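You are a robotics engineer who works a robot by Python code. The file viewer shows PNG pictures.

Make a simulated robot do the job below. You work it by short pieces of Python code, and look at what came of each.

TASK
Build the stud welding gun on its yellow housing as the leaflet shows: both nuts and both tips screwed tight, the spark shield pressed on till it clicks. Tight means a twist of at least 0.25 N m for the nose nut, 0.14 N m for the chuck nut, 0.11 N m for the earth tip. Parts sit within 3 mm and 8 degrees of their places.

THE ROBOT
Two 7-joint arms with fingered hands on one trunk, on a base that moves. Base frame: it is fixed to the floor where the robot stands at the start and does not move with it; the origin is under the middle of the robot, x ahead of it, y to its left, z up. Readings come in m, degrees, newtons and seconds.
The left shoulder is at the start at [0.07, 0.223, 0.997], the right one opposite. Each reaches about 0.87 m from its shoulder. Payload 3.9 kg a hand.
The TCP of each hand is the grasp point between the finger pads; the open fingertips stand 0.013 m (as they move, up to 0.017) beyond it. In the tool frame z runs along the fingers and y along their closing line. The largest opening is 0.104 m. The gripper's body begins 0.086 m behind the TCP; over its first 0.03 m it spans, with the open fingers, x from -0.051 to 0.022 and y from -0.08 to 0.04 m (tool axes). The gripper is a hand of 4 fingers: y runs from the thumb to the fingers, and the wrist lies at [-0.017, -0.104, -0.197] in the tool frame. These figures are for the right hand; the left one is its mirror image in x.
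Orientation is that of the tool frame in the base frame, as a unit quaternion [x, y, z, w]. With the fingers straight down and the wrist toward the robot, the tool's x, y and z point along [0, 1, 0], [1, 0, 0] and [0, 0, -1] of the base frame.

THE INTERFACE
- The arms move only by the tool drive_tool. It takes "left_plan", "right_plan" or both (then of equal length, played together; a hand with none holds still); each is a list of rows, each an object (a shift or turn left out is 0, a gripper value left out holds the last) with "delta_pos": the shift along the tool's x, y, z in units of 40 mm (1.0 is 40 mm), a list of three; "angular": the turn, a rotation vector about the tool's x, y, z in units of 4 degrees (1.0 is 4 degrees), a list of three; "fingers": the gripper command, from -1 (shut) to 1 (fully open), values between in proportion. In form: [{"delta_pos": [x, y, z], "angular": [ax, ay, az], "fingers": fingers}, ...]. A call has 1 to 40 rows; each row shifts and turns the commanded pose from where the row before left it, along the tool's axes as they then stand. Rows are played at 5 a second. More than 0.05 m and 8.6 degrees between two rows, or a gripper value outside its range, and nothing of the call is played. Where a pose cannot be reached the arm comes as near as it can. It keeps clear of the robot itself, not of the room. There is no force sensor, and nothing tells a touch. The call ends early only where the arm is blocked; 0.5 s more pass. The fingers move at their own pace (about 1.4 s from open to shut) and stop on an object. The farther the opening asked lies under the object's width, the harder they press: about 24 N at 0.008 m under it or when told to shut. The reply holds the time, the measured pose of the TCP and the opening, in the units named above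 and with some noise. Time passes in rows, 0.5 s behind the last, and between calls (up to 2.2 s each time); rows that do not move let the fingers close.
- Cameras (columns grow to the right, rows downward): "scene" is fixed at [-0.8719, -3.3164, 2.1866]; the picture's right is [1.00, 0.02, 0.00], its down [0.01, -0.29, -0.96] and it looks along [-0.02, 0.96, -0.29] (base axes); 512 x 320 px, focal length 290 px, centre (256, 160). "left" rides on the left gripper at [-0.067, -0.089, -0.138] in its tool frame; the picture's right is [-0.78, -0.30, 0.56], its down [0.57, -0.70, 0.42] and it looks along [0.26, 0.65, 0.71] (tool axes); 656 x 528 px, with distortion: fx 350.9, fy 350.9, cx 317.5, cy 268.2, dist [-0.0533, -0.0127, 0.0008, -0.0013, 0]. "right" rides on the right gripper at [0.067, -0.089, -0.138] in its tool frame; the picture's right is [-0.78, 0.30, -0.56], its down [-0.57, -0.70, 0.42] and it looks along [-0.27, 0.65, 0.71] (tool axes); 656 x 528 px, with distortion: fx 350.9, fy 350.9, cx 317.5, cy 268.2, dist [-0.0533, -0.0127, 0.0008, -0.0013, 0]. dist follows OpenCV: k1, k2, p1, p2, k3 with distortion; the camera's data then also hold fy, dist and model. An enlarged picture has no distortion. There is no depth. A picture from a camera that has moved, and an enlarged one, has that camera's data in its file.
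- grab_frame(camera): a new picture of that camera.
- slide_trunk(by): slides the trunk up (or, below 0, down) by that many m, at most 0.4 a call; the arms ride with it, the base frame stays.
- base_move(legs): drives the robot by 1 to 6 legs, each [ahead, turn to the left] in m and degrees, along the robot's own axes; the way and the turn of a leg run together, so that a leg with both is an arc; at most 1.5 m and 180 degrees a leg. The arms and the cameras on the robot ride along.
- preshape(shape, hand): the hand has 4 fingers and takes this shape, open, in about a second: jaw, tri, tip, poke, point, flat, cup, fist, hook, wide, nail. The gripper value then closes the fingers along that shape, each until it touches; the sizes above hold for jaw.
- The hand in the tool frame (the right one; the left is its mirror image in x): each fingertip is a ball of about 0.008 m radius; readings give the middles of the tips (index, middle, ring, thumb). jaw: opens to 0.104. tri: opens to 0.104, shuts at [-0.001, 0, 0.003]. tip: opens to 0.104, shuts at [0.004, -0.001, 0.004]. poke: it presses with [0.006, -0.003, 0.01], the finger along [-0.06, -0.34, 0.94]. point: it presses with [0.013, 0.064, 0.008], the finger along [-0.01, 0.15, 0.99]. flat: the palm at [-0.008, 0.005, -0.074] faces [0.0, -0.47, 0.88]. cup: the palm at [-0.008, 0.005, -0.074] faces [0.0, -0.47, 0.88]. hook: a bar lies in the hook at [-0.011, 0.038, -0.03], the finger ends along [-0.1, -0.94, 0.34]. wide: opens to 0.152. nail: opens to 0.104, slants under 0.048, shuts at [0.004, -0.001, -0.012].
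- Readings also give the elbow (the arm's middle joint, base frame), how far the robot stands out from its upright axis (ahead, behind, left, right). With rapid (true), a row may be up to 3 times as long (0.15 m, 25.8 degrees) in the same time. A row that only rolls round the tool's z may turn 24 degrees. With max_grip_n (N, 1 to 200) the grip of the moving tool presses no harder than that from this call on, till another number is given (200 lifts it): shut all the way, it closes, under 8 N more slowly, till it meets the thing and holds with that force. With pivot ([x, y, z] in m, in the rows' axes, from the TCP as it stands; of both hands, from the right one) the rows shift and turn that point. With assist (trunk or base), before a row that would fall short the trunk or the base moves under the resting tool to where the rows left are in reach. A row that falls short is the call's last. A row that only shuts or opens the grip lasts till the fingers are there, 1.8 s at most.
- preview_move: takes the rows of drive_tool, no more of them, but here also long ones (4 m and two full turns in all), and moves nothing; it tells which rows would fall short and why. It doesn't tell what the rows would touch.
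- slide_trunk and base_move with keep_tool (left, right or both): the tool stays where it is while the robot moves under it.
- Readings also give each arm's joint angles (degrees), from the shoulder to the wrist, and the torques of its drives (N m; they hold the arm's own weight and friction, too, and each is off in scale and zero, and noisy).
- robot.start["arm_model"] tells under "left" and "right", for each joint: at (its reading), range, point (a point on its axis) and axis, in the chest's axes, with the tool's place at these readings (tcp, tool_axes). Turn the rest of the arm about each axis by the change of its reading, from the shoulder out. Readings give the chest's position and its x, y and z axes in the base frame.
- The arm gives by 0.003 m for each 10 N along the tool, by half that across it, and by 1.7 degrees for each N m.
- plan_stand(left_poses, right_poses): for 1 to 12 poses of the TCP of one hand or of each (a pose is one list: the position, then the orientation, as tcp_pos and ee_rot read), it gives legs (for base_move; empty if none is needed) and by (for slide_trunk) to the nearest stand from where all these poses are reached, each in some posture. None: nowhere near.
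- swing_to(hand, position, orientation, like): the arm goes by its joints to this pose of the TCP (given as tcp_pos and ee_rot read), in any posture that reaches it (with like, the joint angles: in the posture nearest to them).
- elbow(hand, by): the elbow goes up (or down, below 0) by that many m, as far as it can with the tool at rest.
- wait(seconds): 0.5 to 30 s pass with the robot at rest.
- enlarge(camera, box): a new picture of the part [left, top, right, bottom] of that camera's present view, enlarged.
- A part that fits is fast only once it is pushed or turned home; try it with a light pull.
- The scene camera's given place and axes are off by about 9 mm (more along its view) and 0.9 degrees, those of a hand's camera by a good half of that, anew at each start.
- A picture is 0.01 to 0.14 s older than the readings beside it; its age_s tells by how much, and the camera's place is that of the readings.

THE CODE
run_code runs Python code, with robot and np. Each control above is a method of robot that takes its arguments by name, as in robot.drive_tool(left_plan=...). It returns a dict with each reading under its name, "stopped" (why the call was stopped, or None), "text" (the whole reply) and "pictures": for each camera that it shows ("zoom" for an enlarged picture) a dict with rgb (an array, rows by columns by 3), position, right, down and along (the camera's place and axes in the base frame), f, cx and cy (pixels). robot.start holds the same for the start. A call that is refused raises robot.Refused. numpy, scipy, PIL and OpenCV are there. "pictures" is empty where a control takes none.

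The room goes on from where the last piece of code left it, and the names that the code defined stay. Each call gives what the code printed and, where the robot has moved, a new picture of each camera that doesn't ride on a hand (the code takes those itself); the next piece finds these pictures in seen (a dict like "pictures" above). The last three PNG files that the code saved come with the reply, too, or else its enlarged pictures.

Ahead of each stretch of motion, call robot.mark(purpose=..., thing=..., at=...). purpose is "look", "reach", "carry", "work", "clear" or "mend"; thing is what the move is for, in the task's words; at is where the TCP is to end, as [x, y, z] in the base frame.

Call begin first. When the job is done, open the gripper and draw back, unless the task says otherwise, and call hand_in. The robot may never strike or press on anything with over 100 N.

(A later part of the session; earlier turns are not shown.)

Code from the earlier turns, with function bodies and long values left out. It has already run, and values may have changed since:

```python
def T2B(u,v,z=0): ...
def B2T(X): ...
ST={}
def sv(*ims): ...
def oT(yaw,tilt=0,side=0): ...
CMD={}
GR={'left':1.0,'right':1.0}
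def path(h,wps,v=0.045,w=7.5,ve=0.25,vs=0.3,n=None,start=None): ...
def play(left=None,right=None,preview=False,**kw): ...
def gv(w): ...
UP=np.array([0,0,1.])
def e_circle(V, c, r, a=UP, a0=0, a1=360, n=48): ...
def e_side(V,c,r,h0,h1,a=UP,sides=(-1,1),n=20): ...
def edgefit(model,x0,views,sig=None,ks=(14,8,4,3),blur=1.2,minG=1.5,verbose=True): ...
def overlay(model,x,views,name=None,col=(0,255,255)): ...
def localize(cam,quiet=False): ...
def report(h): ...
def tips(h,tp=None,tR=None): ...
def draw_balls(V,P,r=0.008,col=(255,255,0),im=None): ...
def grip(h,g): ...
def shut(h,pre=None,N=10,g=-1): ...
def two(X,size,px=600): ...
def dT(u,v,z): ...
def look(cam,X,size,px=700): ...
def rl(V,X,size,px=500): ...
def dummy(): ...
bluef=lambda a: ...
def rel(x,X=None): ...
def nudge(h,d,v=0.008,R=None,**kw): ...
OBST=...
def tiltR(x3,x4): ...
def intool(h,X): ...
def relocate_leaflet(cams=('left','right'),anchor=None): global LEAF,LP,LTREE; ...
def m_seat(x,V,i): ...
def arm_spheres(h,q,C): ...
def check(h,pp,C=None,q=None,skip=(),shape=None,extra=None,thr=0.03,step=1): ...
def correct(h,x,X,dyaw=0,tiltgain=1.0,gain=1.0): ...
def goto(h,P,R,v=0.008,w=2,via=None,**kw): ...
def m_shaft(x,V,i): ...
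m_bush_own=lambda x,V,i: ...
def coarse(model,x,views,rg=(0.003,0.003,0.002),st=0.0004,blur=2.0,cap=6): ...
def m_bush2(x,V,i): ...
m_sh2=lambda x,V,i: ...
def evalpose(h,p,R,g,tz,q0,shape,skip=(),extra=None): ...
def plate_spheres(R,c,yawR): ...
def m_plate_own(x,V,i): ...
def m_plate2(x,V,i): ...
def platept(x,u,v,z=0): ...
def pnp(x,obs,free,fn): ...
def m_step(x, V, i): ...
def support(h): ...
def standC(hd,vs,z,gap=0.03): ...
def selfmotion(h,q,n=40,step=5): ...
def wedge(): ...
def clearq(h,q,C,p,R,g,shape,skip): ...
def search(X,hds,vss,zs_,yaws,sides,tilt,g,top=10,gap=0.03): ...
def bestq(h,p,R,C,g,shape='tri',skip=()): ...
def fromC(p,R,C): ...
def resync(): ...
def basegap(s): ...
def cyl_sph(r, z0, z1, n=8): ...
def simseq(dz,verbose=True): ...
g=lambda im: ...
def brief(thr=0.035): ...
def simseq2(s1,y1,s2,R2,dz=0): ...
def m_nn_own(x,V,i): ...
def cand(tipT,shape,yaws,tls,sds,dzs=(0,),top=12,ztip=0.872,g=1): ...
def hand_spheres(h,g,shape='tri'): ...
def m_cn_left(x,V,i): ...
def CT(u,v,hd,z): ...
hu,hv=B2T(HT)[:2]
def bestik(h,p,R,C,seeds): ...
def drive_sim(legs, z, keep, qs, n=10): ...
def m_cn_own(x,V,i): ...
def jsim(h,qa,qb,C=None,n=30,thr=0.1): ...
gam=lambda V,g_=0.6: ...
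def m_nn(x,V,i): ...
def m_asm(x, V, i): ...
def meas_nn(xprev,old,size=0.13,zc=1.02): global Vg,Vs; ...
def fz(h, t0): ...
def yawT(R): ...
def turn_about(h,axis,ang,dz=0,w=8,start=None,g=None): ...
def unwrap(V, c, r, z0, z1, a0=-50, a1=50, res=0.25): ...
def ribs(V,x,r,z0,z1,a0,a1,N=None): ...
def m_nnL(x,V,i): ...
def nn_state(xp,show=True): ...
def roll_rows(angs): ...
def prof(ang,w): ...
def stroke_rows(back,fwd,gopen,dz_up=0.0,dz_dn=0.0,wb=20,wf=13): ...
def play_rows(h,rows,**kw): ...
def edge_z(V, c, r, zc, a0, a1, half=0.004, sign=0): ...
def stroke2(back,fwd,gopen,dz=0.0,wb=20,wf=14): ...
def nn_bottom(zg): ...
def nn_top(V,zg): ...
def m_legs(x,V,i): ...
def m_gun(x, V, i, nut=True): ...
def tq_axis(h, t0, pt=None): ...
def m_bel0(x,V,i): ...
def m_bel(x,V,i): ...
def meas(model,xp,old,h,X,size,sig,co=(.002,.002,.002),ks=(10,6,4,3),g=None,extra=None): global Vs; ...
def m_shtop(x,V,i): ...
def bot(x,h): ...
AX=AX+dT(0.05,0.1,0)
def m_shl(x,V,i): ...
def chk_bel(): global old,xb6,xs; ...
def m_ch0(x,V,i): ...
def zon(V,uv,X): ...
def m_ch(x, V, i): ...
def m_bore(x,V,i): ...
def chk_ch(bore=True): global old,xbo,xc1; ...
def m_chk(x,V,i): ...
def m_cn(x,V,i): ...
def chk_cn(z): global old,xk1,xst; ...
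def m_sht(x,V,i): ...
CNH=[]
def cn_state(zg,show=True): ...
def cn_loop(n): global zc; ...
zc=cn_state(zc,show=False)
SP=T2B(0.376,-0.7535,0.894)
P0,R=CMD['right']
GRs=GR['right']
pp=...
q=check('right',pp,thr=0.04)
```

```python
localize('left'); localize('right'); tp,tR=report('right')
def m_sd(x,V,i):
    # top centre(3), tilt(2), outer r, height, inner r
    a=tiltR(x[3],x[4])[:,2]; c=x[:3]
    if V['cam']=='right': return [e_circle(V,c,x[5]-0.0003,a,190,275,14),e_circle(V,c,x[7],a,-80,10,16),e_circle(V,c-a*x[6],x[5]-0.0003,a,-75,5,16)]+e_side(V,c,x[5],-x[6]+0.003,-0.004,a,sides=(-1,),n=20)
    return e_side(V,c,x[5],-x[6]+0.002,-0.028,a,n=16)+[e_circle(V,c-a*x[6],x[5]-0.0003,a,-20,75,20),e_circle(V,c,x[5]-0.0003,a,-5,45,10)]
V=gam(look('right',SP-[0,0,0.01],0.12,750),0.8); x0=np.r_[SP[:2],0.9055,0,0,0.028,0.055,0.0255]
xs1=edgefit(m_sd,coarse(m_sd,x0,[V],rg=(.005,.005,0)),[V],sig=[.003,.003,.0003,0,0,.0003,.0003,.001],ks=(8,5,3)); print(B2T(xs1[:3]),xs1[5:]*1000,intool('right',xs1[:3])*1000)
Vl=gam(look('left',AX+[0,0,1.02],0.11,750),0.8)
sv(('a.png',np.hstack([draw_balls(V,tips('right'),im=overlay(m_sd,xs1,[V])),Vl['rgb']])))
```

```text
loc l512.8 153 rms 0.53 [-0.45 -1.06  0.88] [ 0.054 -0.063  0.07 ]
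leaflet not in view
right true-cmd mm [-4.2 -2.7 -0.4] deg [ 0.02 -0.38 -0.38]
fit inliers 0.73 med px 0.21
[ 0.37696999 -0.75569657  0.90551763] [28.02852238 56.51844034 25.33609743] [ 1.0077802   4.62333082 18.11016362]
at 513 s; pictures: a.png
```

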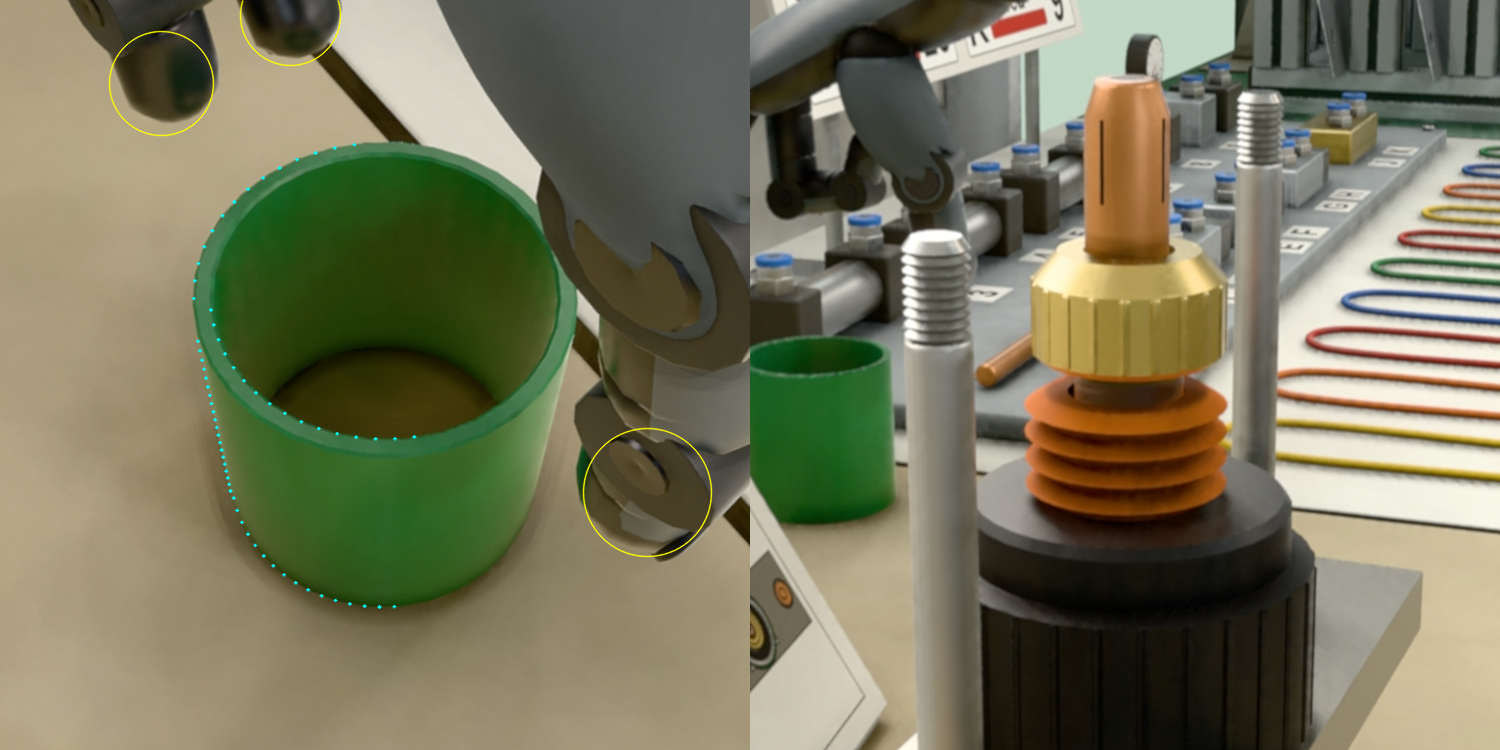

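```python
R=CMD['right'][1]; P=CMD['right'][0]+R@(intool('right',xs1[:3])+[-0.0008,-0.0008,0.0115])
robot.mark(purpose='reach',thing='spark shield',at=P.tolist())
shut('right',path('right',[(P+[0,0,0.02],R),(P,R,gv(0.072))],v=0.014,ve=0.2),N=14)
OBST.pop('shield',None); off=np.array([0.001,0.002,0]); sdS=cyl_sph(0.028,-0.0115,0.0445)
robot.mark(purpose='carry',thing='spark shield',at=(AX+[0,0,1.036]).tolist())
pp=path('right',[(P+dT(-3,2,30),R),(T2B(0.25,-0.62,1.07),oT(12)),(AX+off+dT(12,-45,1128),oT(22)),(AX+off+dT(0,0,1122),oT(25)),(AX+off+dT(0,0,1108),oT(25)),(AX+off+dT(0,0,1095),oT(25))],ve=0.1); check('right',pp,thr=0.05,extra=sdS)
if check.ok and check.mm>4 and min(v[0] for k,v in check.res.items() if k!='table')>0.004: play(right=pp)
```

```text
right t 515.4 T [ 0.3783 -0.7564  0.8963] err mm [-2.  -3.   1.9] deg [ 0.07 -0.25 -0.54] open 0.0503 q [29.0, 30.1, -30.8, 56.1, 33.0, -36.8, 15.2] elb [-0.06 -0.76  1.2 ]
tips [[10.7, 32.6, 4.1], [-10.6, 27.8, 4.0], [-29.7, -6.6, -53.8], [-0.5, -37.3, 3.5]]
right 16 rows; ik True jmargin 11 q [ 20.  25. -57. 127.   6. -86.  44.] elb [-0.1  -0.73  1.16] {'table': (12, 0, 'part'), 'bench2': (39, 0, 'part'), 'shaft': (21, 15, 'part'), 'legL': (30, 15, 'part'), 'legR': (30, 11, 'part'), 'nose': (48, 15, 'part'), 'bel': (32, 15, 'part'), 'chuck': (7, 14, 'part'), 'cn': (12, 15, 'part')}
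right t 519.2 T [ 0.1424 -0.3921  1.0943] err mm [-0.5  1.5 -0.7] deg [-0.07 -0.09 -0.47] open 0.0452 q [20.2, 24.8, -56.6, 126.4, 5.7, -85.9, 44.0] elb [-0.11 -0.73  1.16]
at 519 s; pictures: scene
```

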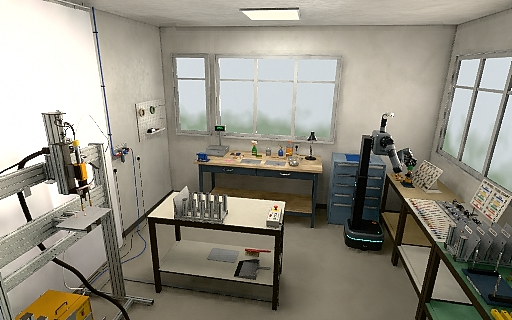

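```python
Vs=[gam(V,0.8) for V in two(AX+[0,0,1.055],0.14,800)]; old=report('right')
x0=xs1.copy(); x0[:3]=old[0]+old[1]@np.array([0.001,0.001,-0.0115])
xs2=edgefit(m_sd,coarse(m_sd,x0,Vs,rg=(.004,.004,.003)),Vs,sig=[.003,.003,.002,.05,.05,.0003,.001,.0005],ks=(8,5,3)); rel(xs2,AX); print(xs2[5:]*1000,intool('right',xs2[:3])*1000,(B2T(bot(xs2,xs2[6]))-B2T(AX))*1000)
def m_nut(x,V,i):
    c=x[:3]
    if V['cam']=='left': return e_side(V,c,x[3],-0.0075,-0.002,n=8)+e_side(V,c,0.028,-0.03,-0.013,sides=(1,),n=10)+[e_circle(V,c,0.023,UP,100,135,8)]
    return e_side(V,c,0.028,-0.03,-0.013,n=10)+[e_circle(V,c-UP*0.0365,0.0278,UP,-70,70,16)]
xnu=edgefit(m_nut,np.r_[AX+[0,0,1.0023],0.0245],Vs,sig=[.002,.002,.001,.001],ks=(8,5,3)); print((B2T(xnu[:3])-B2T(AX))*1000,xnu[3])
sv(('a.png',overlay(lambda x,V,i:m_sd(xs2,V,i)+m_nut(xnu,V,i),xs2,Vs)))
```

```text
loc l519.2 148 rms 0.50 [-0.46 -0.97  0.83] [ 0.051 -0.068  0.067]
loc r519.2 93 rms 0.52 [ 0.21 -0.81  0.05] [ 0.014 -0.037  0.087]
right true-cmd mm [-1.1 -0.4 -0.3] deg [-0.16 -0.19 -0.41]
fit inliers 0.62 med px 0.24
part-target T mm [  -2.7    4.9 1105.8] tilt [-0.6  1.5]
[27.81404669 56.16834262 24.89179998] [  3.9453359   -0.71571593 -11.1389673 ] [  -2.06652068    3.48261075 1049.6888875 ]
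fit inliers 0.61 med px 0.34
[-8.25618343e-01 -8.37266901e-02  1.00187540e+03] 0.023988338916874307
at 519 s; pictures: a.png
```

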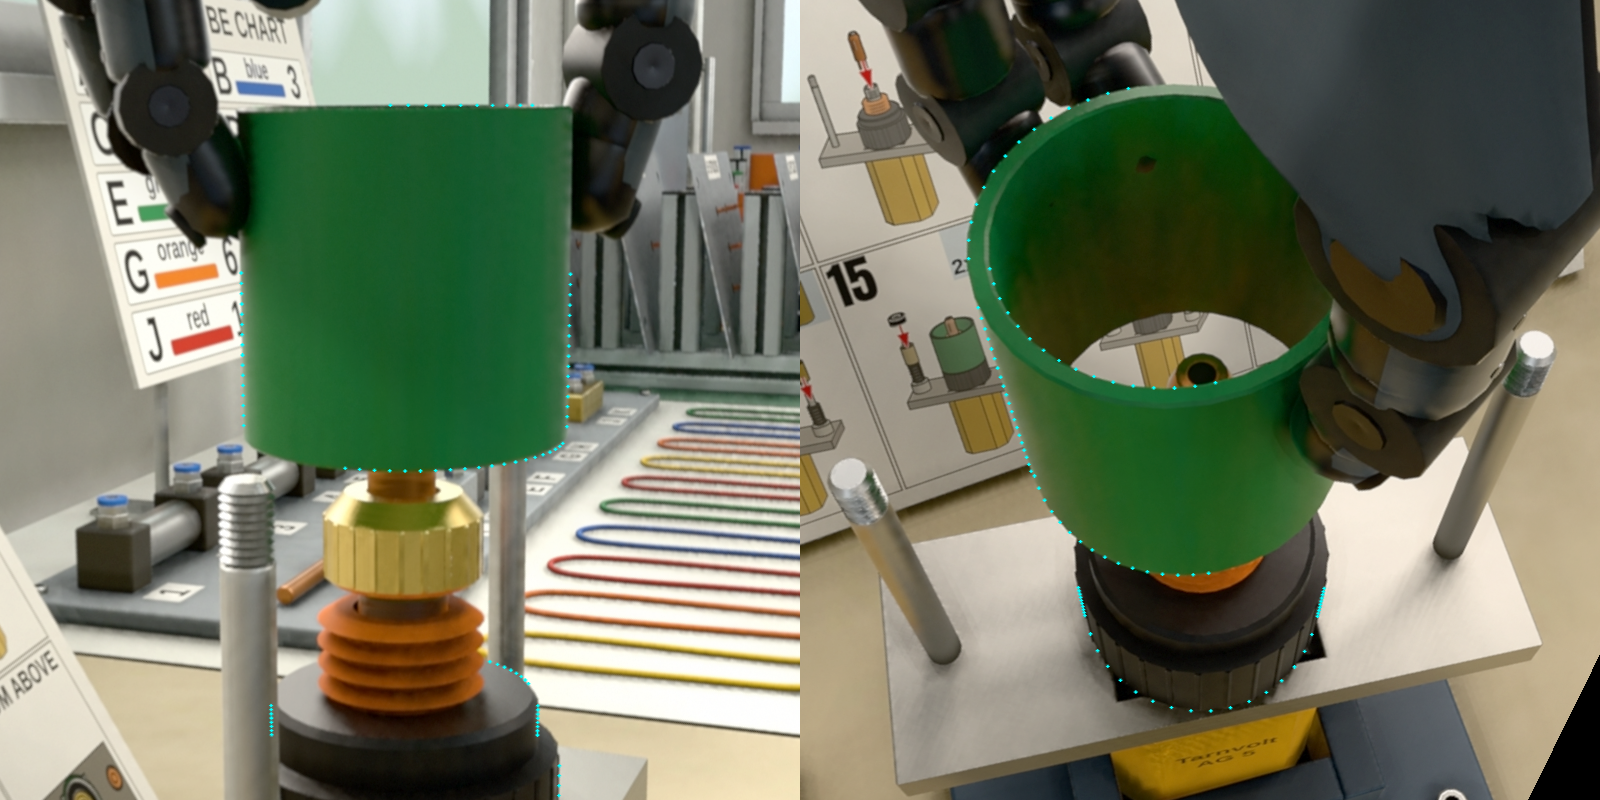

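```python
NX=np.r_[xnu[:2],0]; hs=xs2[6]
Pa,R=correct('right',xs2,NX+[0,0,1.035+hs]); Pb,_=correct('right',xs2,NX+[0,0,1.0062+hs])
goto('right',Pb,R,v=0.012,via=[(Pa,R)]); t0=np.array(ST['right_joint torques']); dummy()
```

```text
right t 520.8 T [ 0.1427 -0.4003  1.0524] err mm [-2.5 -1.8  1. ] deg [-0.23  0.19 -0.47] open 0.0452 q [16.7, 27.2, -57.8, 122.6, 4.6, -77.4, 44.6] elb [-0.13 -0.75  1.16]
at 521 s; pictures: scene, n.png
```

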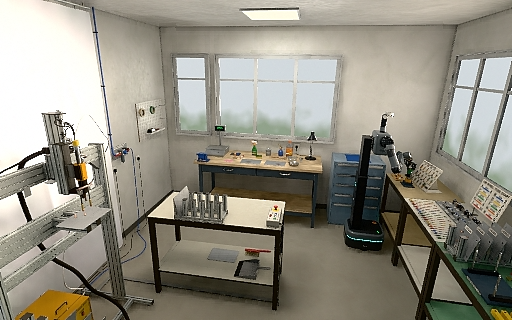

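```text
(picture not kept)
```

```python
def m_nut(x,V,i):
    c=x[:3]
    if V['cam']=='left': return e_side(V,c,0.028,-0.03,-0.013,sides=(1,),n=14)+[e_circle(V,c-UP*0.0108,0.0278,UP,10,75,12)]
    return e_side(V,c,0.028,-0.033,-0.018,sides=(-1,),n=10)+[e_circle(V,c-UP*0.0365,0.0278,UP,-70,60,16)]
def chk_sd():
    global xs2,old,xnu
    xs2,old=meas(m_sd,xs2,old,'right',AX+[0,0,1.015],0.125,[.003,.003,.002,.05,.05,0,0,0],co=(.0015,.0015,.0015),g=0.75,ks=(8,5,3))
    xnu=edgefit(m_nut,xnu[:3],Vs,sig=[.002,.002,.0005],ks=(8,5,3)); print('nut',(B2T(xnu[:3])-B2T(AX))*1000,'rim - nut top',(B2T(bot(xs2,hs))-B2T(xnu))*1000)
    sv(('a.png',overlay(lambda x,V,i:m_sd(xs2,V,i)+m_nut(xnu,V,i),xs2,Vs)))
chk_sd()
```

```text
loc l520.8 144 rms 0.50 [-0.46 -1.07  0.91] [ 0.052 -0.065  0.07 ]
loc r520.8 101 rms 0.65 [ 0.04 -0.74  0.66] [ 0.013  0.046 -0.031]
right true-cmd mm [-2.2 -1.7  0. ] deg [-0.21 -0.02 -0.37]
fit inliers 0.61 med px 0.45
part-target T mm [  -1.6   -1.5 1062.6] tilt [0.3 0. ]
in tool [  3.9  -0.6 -11.1]
fit inliers 0.73 med px 0.10
nut [-7.83181621e-01 -1.32243148e-01  1.00264180e+03] rim - nut top [-1.07790456 -1.39458428  3.83632774]
at 521 s; pictures: a.png
```

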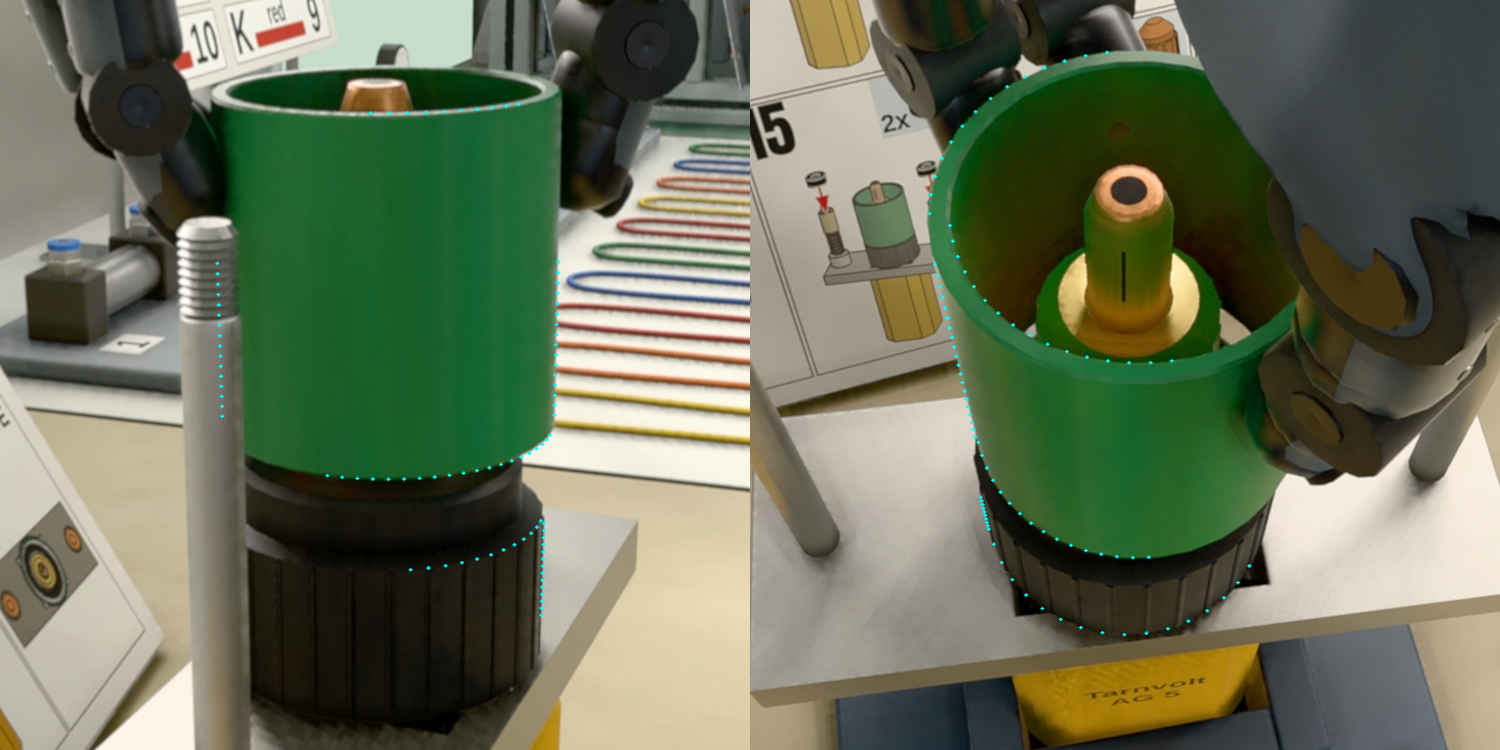

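```python
P0,R=CMD['right']; P1=P0+dT(1.0,1.3,0)
play(right=[(P1,R,-1)]+path('right',[(P1-[0,0,0.0075],R)],start=(P1,R),v=0.003,vs=0.5,ve=0.6)); print(fz('right',t0)); dummy()
```

```text
right t 522.1 T [ 0.1458 -0.3971  1.0437] err mm [-0.1 -0.2 -0.2] deg [-0.23  0.19 -0.47] open 0.0449 q [16.7, 26.8, -58.2, 121.0, 4.2, -76.3, 44.7] elb [-0.13 -0.74  1.16]
[-0.8 -0.8 -0.3]
at 522 s; pictures: scene, n.png
```

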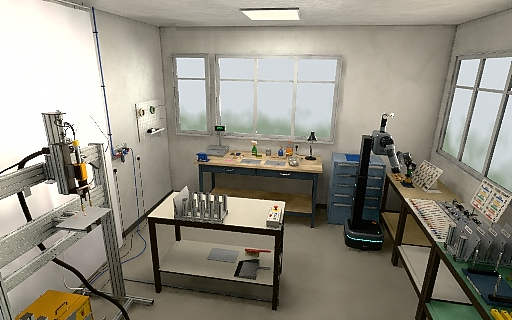

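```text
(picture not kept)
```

```python
chk_sd()
```

```text
loc l522.1 156 rms 0.49 [-0.42 -1.06  0.86] [ 0.043 -0.063  0.064]
loc r522.1 91 rms 0.59 [0.25 0.62 0.57] [-0.007 -0.015  0.039]
right true-cmd mm [-1.1 -0.6 -0.5] deg [-0.24  0.01 -0.37]
fit inliers 0.55 med px 0.45
part-target T mm [3.0000e-01 7.0000e-01 1.0547e+03] tilt [0.3 0.1]
in tool [  3.7  -0.8 -11.2]
fit inliers 0.69 med px 0.09
nut [-7.69103434e-01 -1.36987912e-01  1.00247310e+03] rim - nut top [ 0.77933502  0.74907918 -3.94561804]
at 522 s; pictures: a.png
```

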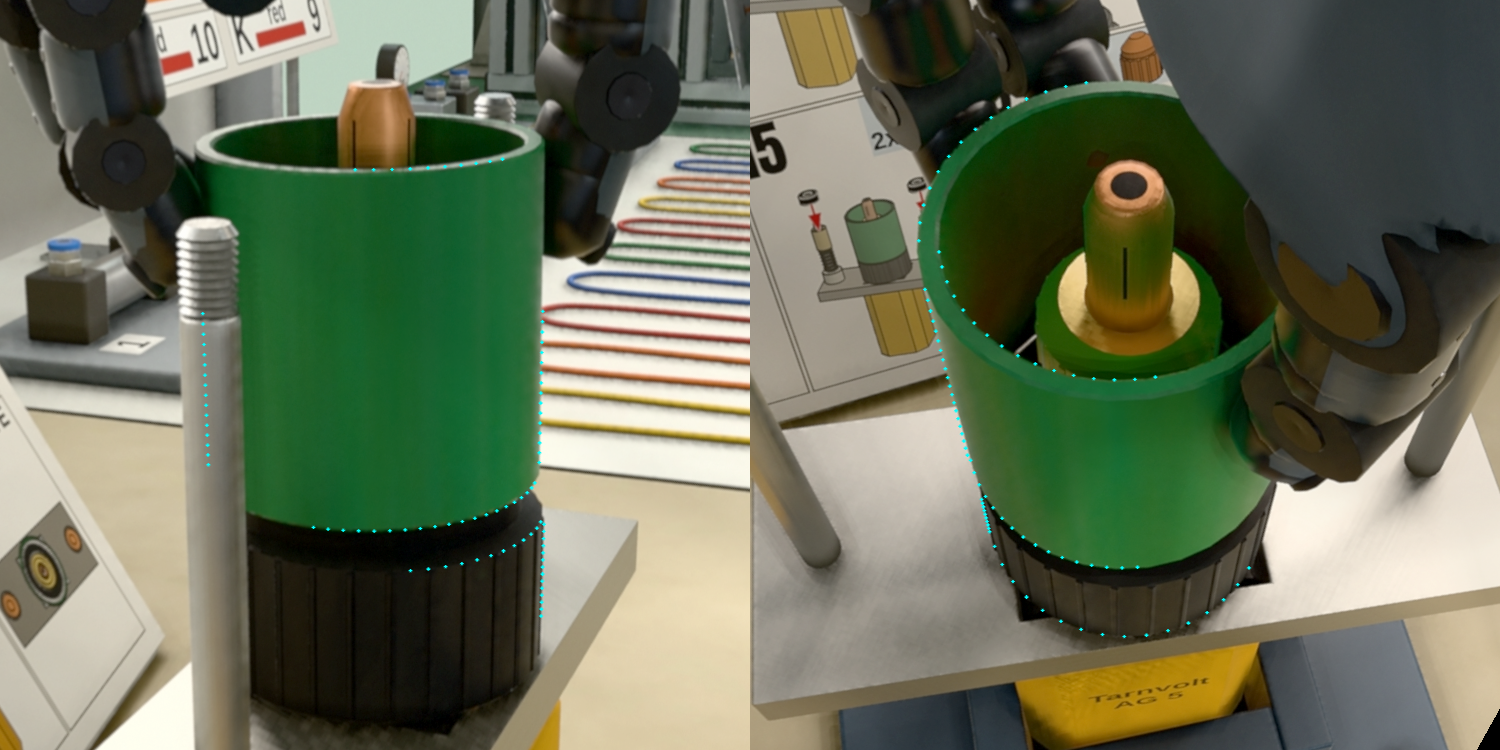

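```python
robot.mark(purpose='work',thing='spark shield',at=(AX+[0,0,1.036]).tolist())
nudge('right',dT(-0.6,-0.6,-10.5),v=0.003,max_grip_n=24); print(fz('right',t0),ST['right_joint torques']); dummy()
```

```text
right t 523.4 T [ 0.1447 -0.3977  1.0367] err mm [-0.6 -0.1  3.3] deg [-0.1  -0.2  -0.48] open 0.0414 q [16.1, 27.0, -58.5, 120.4, 3.3, -74.8, 44.8] elb [-0.13 -0.74  1.16]
[-4.1 -4.5  9.6] [7.62, 0.09, 5.26, 6.14, -0.49, 0.2, -0.09]
at 523 s; pictures: scene, n.png
```

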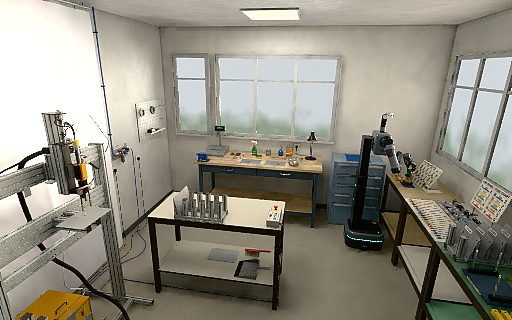

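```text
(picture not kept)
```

```python
chk_sd()
```

```text
loc l523.4 145 rms 0.51 [ 0.81 -0.44  0.32] [0.028 0.018 0.066]
loc r523.4 99 rms 0.59 [-0.54 -0.53 -0.  ] [0.003 0.057 0.075]
right true-cmd mm [-1.3 -0.6  4. ] deg [-0.07 -0.35 -0.35]
fit inliers 0.55 med px 0.40
part-target T mm [-1.1000e+00 -4.0000e-01  1.0494e+03] tilt [-0.6 -0.6]
in tool [  3.6  -1.4 -11.9]
fit inliers 0.73 med px 0.12
nut [-7.48147980e-01 -9.25364901e-02  1.00271591e+03] rim - nut top [ 0.28018649  0.26344595 -9.51262579]
at 523 s; pictures: a.png
```

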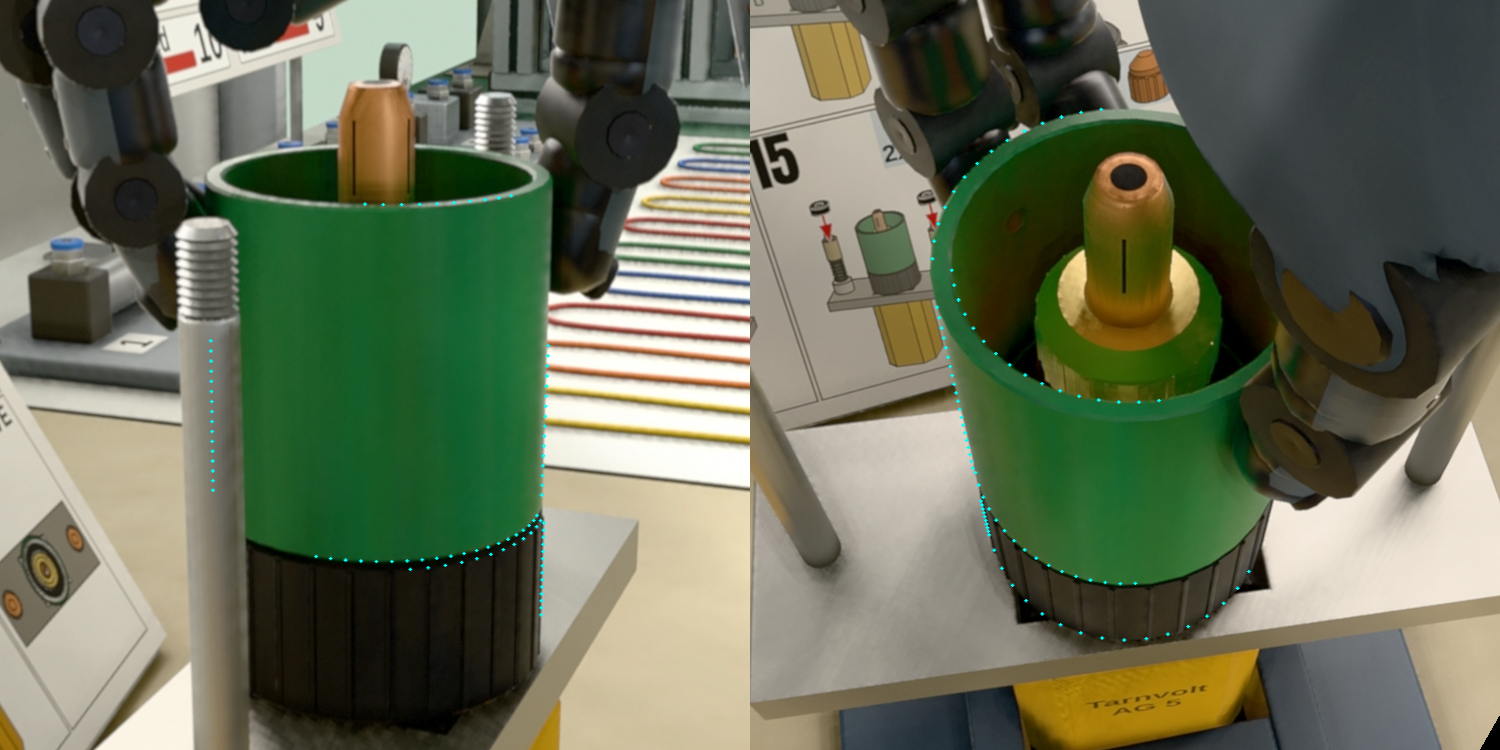

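```python
nudge('right',dT(0,0,-4),v=0.002); print(fz('right',t0),ST['right_joint torques']); dummy()
```

```text
right t 524.3 T [ 0.1446 -0.3978  1.0364] err mm [-0.7 -0.2  7. ] deg [ 0.02 -0.43 -0.48] open 0.0414 q [16.0, 27.1, -58.4, 120.3, 3.3, -74.5, 44.8] elb [-0.13 -0.74  1.16]
[-0.1 -0.4 12.6] [4.72, 2.37, 4.09, 4.66, 0.07, -0.61, -0.14]
at 524 s; pictures: scene, n.png
```

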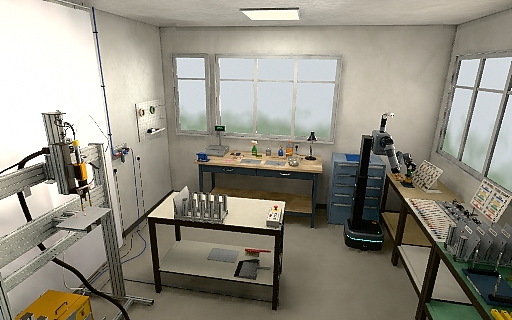

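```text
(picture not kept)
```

```python
Vprev=Vs; chk_sd()
G=lambda V:gam(rl(V,AX+dT(-18,20,992),0.03,600),0.6)['rgb']
sv(('b.png',np.hstack([G(Vprev[0]),gam(look('left',AX+dT(-18,20,992),0.03,600),0.6)['rgb']])))
```

```text
loc l524.3 149 rms 0.44 [ 1.09 -0.19 -0.4 ] [ 0.033 -0.135  0.044]
loc r524.3 103 rms 0.64 [ 0.82 -0.08  0.16] [ 0.03  -0.044  0.061]
right true-cmd mm [-1.3 -0.6  7.8] deg [-0.01 -0.49 -0.34]
fit inliers 0.55 med px 0.44
part-target T mm [-1.1000e+00 -2.0000e-01  1.0494e+03] tilt [-0.6 -0.5]
in tool [  3.7  -1.4 -12.2]
fit inliers 0.62 med px 0.08
nut [-7.67894160e-01 -6.87699484e-04  1.00427457e+03] rim - nut top [  0.3033552    0.28524905 -11.01861834]
at 524 s; pictures: a.png, b.png
```

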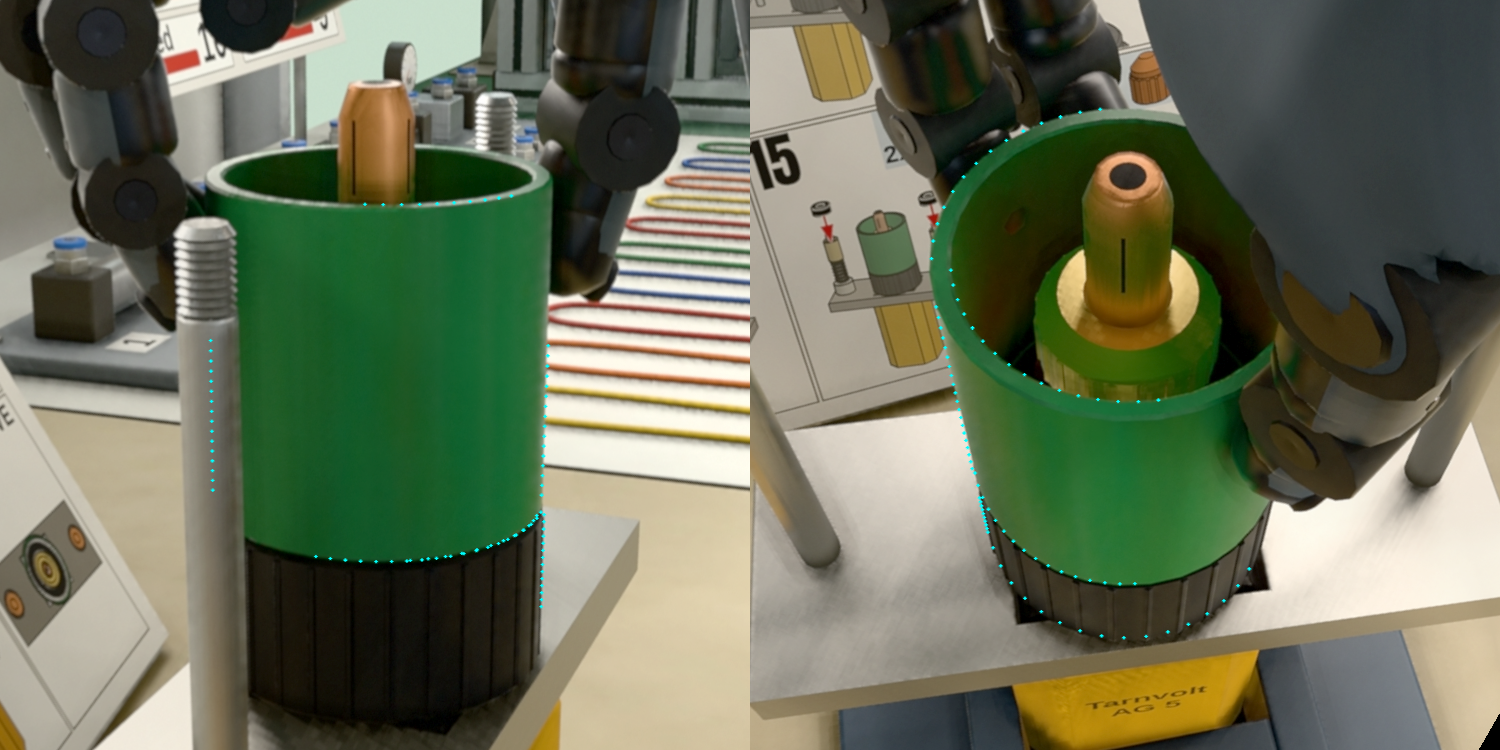

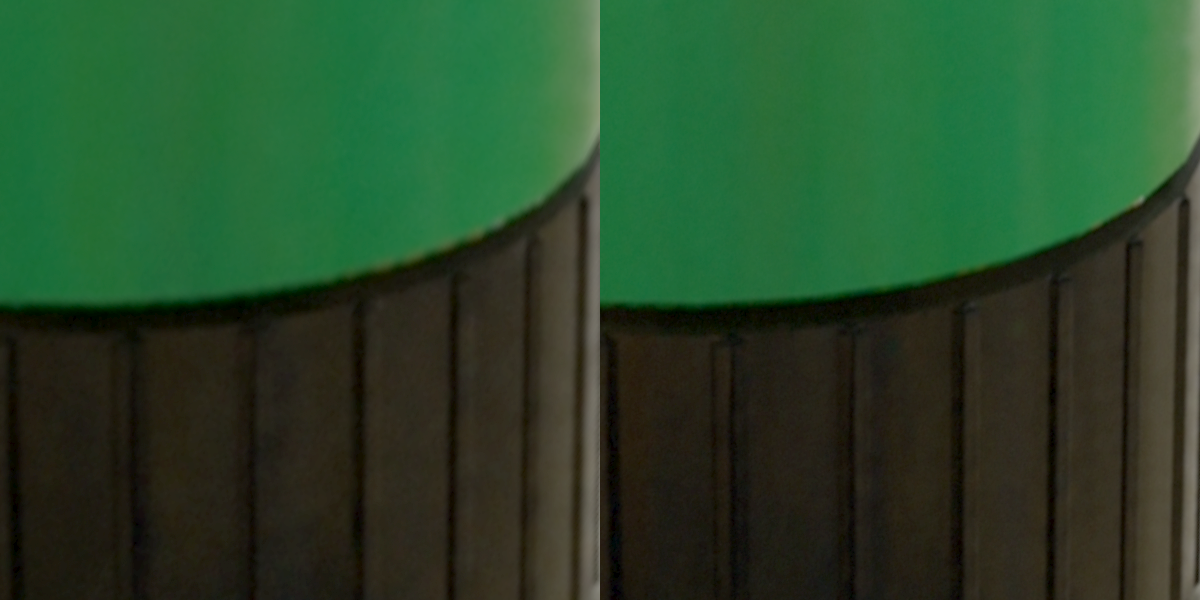

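```python
nudge('right',dT(0,0,-5),v=0.002); print(fz('right',t0),t0,ST['right_joint torques']); dummy()
```

```text
right t 525.2 T [ 0.1448 -0.3975  1.0368] err mm [-0.5  0.  12.4] deg [ 0.2  -0.57 -0.32] open 0.0413 q [15.8, 27.2, -58.3, 120.2, 3.4, -73.8, 44.7] elb [-0.13 -0.75  1.16]
[-0.3 -0.1 19.7] [ 9.04 -0.09  7.08  9.46 -1.09  0.44 -0.08] [2.43, 4.13, 2.4, 1.79, 0.64, -1.34, -0.19]
at 525 s; pictures: scene, n.png
```

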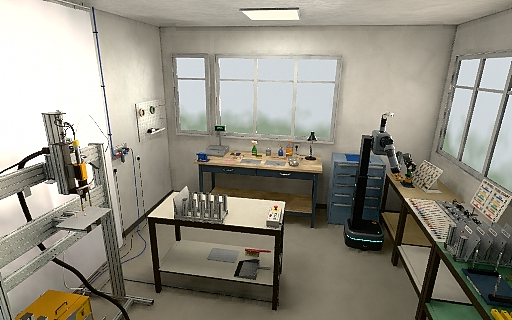

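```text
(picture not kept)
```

```python
Gp=gam(rl(Vs[0],AX+dT(-18,20,992),0.03,600),0.6)['rgb']; xnu=NX+[0,0,1.0025]; chk_sd()
sv(('b.png',np.hstack([Gp,gam(look('left',AX+dT(-18,20,992),0.03,600),0.6)['rgb']])))
```

```text
loc l525.2 156 rms 0.54 [-0.24 -1.49  0.57] [-0.053  0.013  0.123]
loc r525.2 85 rms 0.72 [-1.49 -0.57 -0.07] [-0.029  0.129  0.01 ]
right true-cmd mm [-1.1 -1.  12.1] deg [ 0.32 -0.63 -0.21]
fit inliers 0.60 med px 0.36
part-target T mm [-9.0000e-01 -5.0000e-01  1.0493e+03] tilt [-0.5 -0.5]
in tool [  3.9  -1.4 -12.7]
fit inliers 0.56 med px 0.09
nut [-7.43786739e-01 -1.79870394e-01  1.00001012e+03] rim - nut top [ 0.26940347  0.1829636  -6.87151229]
at 525 s; pictures: a.png, b.png
```

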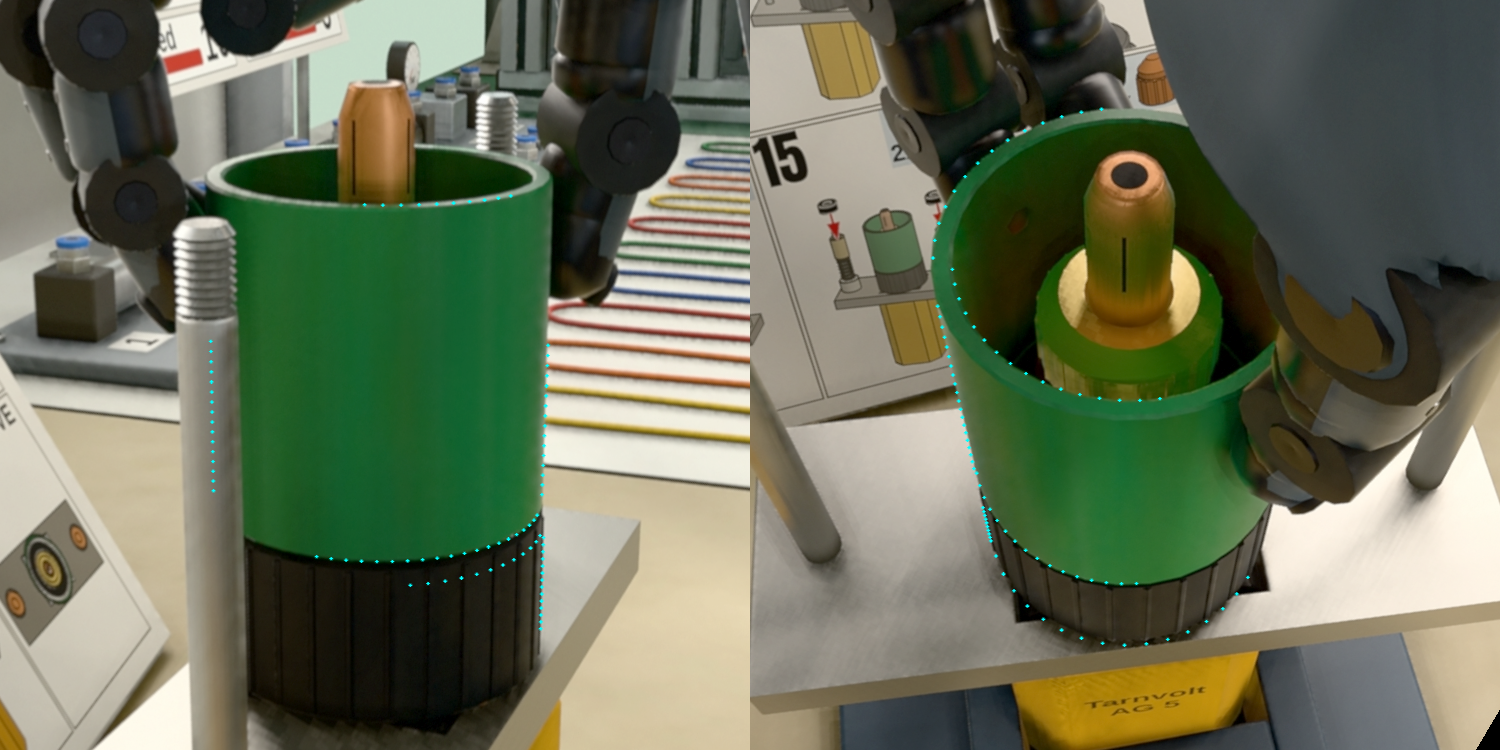

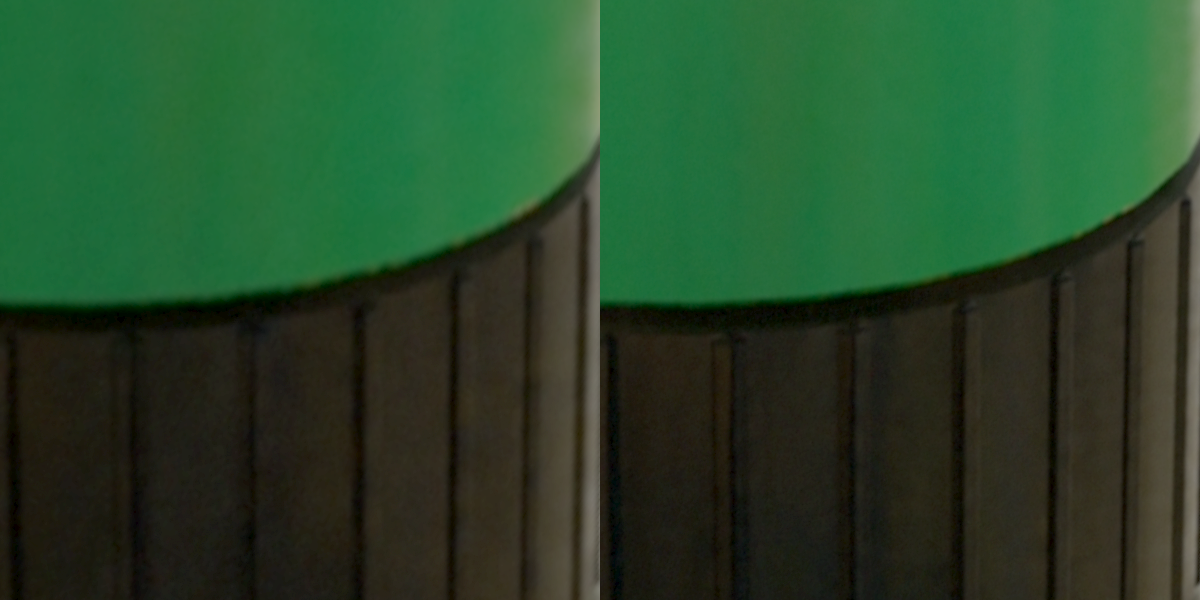

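```python
nudge('right',dT(0,0,-5),v=0.0025); print(fz('right',t0),ST['right_joint torques']); chk_sd(); Gp=gam(look('left',AX+dT(-18,20,992),0.03,600),0.6)['rgb']
nudge('right',dT(0,0,17.5+1+3.5),v=0.006); print(fz('right',t0),ST['right_joint torques']); dummy()
```

```text
right t 526.3 T [ 0.1454 -0.3975  1.0339] err mm [ 0.1  0.  14.5] deg [ 0.45 -0.61 -0.32] open 0.0423 q [15.8, 27.1, -58.3, 119.8, 3.3, -73.4, 44.7] elb [-0.13 -0.74  1.15]
[-4.2 -3.  27.8] [1.07, 4.61, 1.59, -1.27, 1.56, -1.76, -0.35]
loc l526.3 157 rms 0.49 [ 1.1  -0.95  0.28] [0.048 0.005 0.045]
loc r526.3 104 rms 0.63 [-0.27  0.35  0.07] [0.022 0.03  0.059]
right true-cmd mm [-0.6 -0.7 16.1] deg [ 0.45 -0.82 -0.22]
fit inliers 0.61 med px 0.44
part-target T mm [-9.0000e-01 -4.0000e-01  1.0493e+03] tilt [-0.4 -0.5]
in tool [  3.9  -1.8 -13.7]
fit inliers 0.56 med px 0.06
nut [-7.46174752e-01 -6.48961461e-02  9.99512307e+02] rim - nut top [ 0.2527597   0.11734552 -6.40409746]
right t 528.0 T [ 0.1464 -0.3974  1.0428] err mm [ 1.1 -0.1  1.4] deg [-0.05  0.05 -0.47] open 0.0405 q [16.1, 27.1, -57.8, 121.3, 4.1, -75.7, 44.3] elb [-0.13 -0.74  1.16]
[-1.  -1.6  0.5] [9.84, -0.68, 6.61, 9.35, -1.17, 0.15, -0.09]
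at 528 s; pictures: scene, a.png, n.png
```

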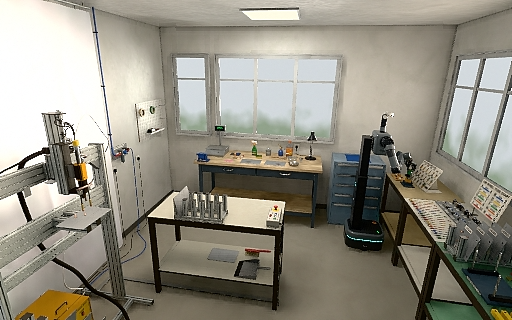

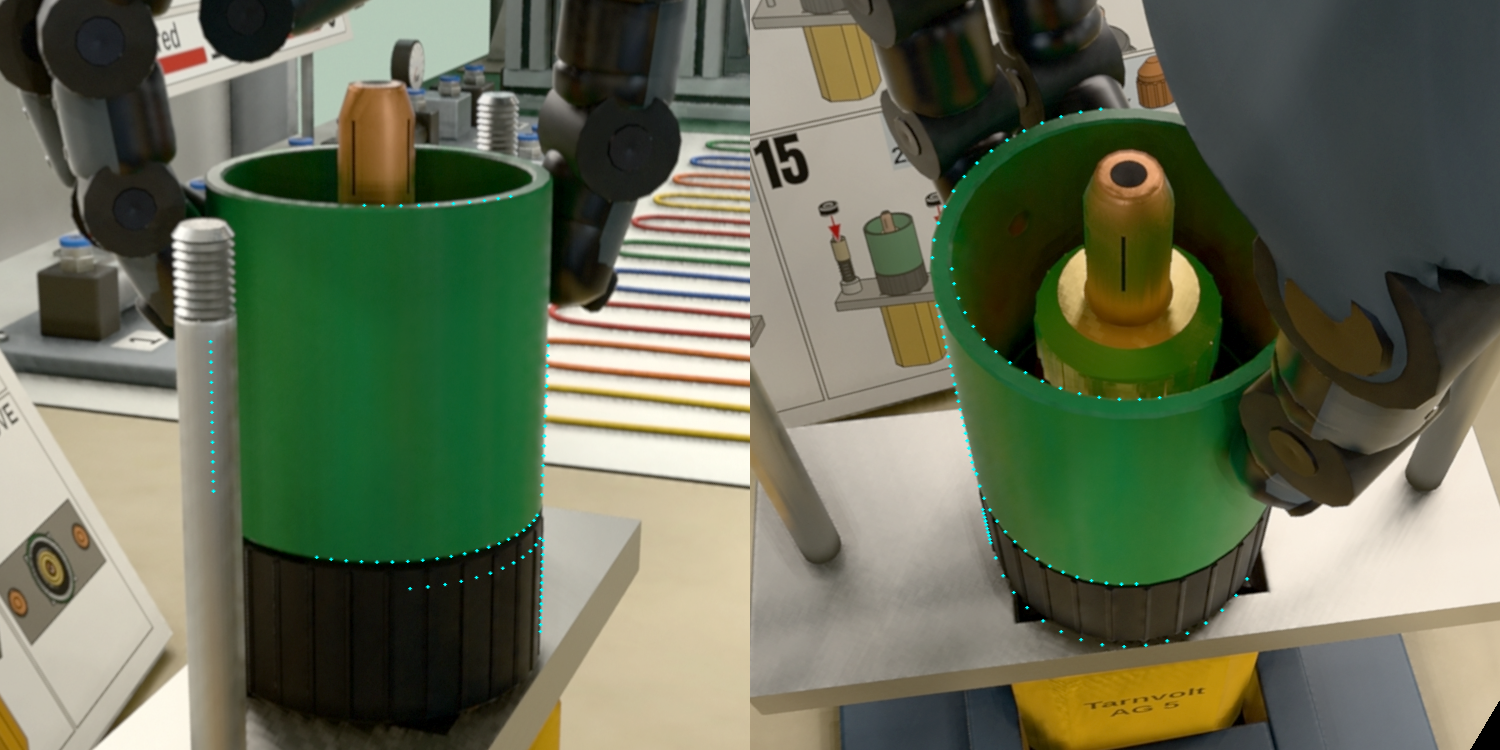

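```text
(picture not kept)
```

```python
xnu=NX+[0,0,1.0025]; chk_sd()
sv(('b.png',np.hstack([Gp,gam(look('left',AX+dT(-18,20,992),0.03,600),0.6)['rgb']])))
```

```text
loc l528.0 151 rms 0.50 [ 1.18 -1.24  0.84] [0.036 0.036 0.124]
loc r528.0 104 rms 0.60 [-0.02 -0.9  -0.22] [0.039 0.008 0.08 ]
right true-cmd mm [-1.  -2.3  1.6] deg [ 0.05 -0.13 -0.35]
fit inliers 0.50 med px 0.38
part-target T mm [-2.0000e-01 -1.6000e+00  1.0551e+03] tilt [ 0.5 -1.2]
in tool [  3.8  -1.  -12. ]
fit inliers 0.65 med px 0.09
nut [-8.16554161e-01 -4.80457075e-02  1.00251879e+03] rim - nut top [ 0.15181817 -0.36355947 -3.60020051]
at 528 s; pictures: a.png, b.png
```

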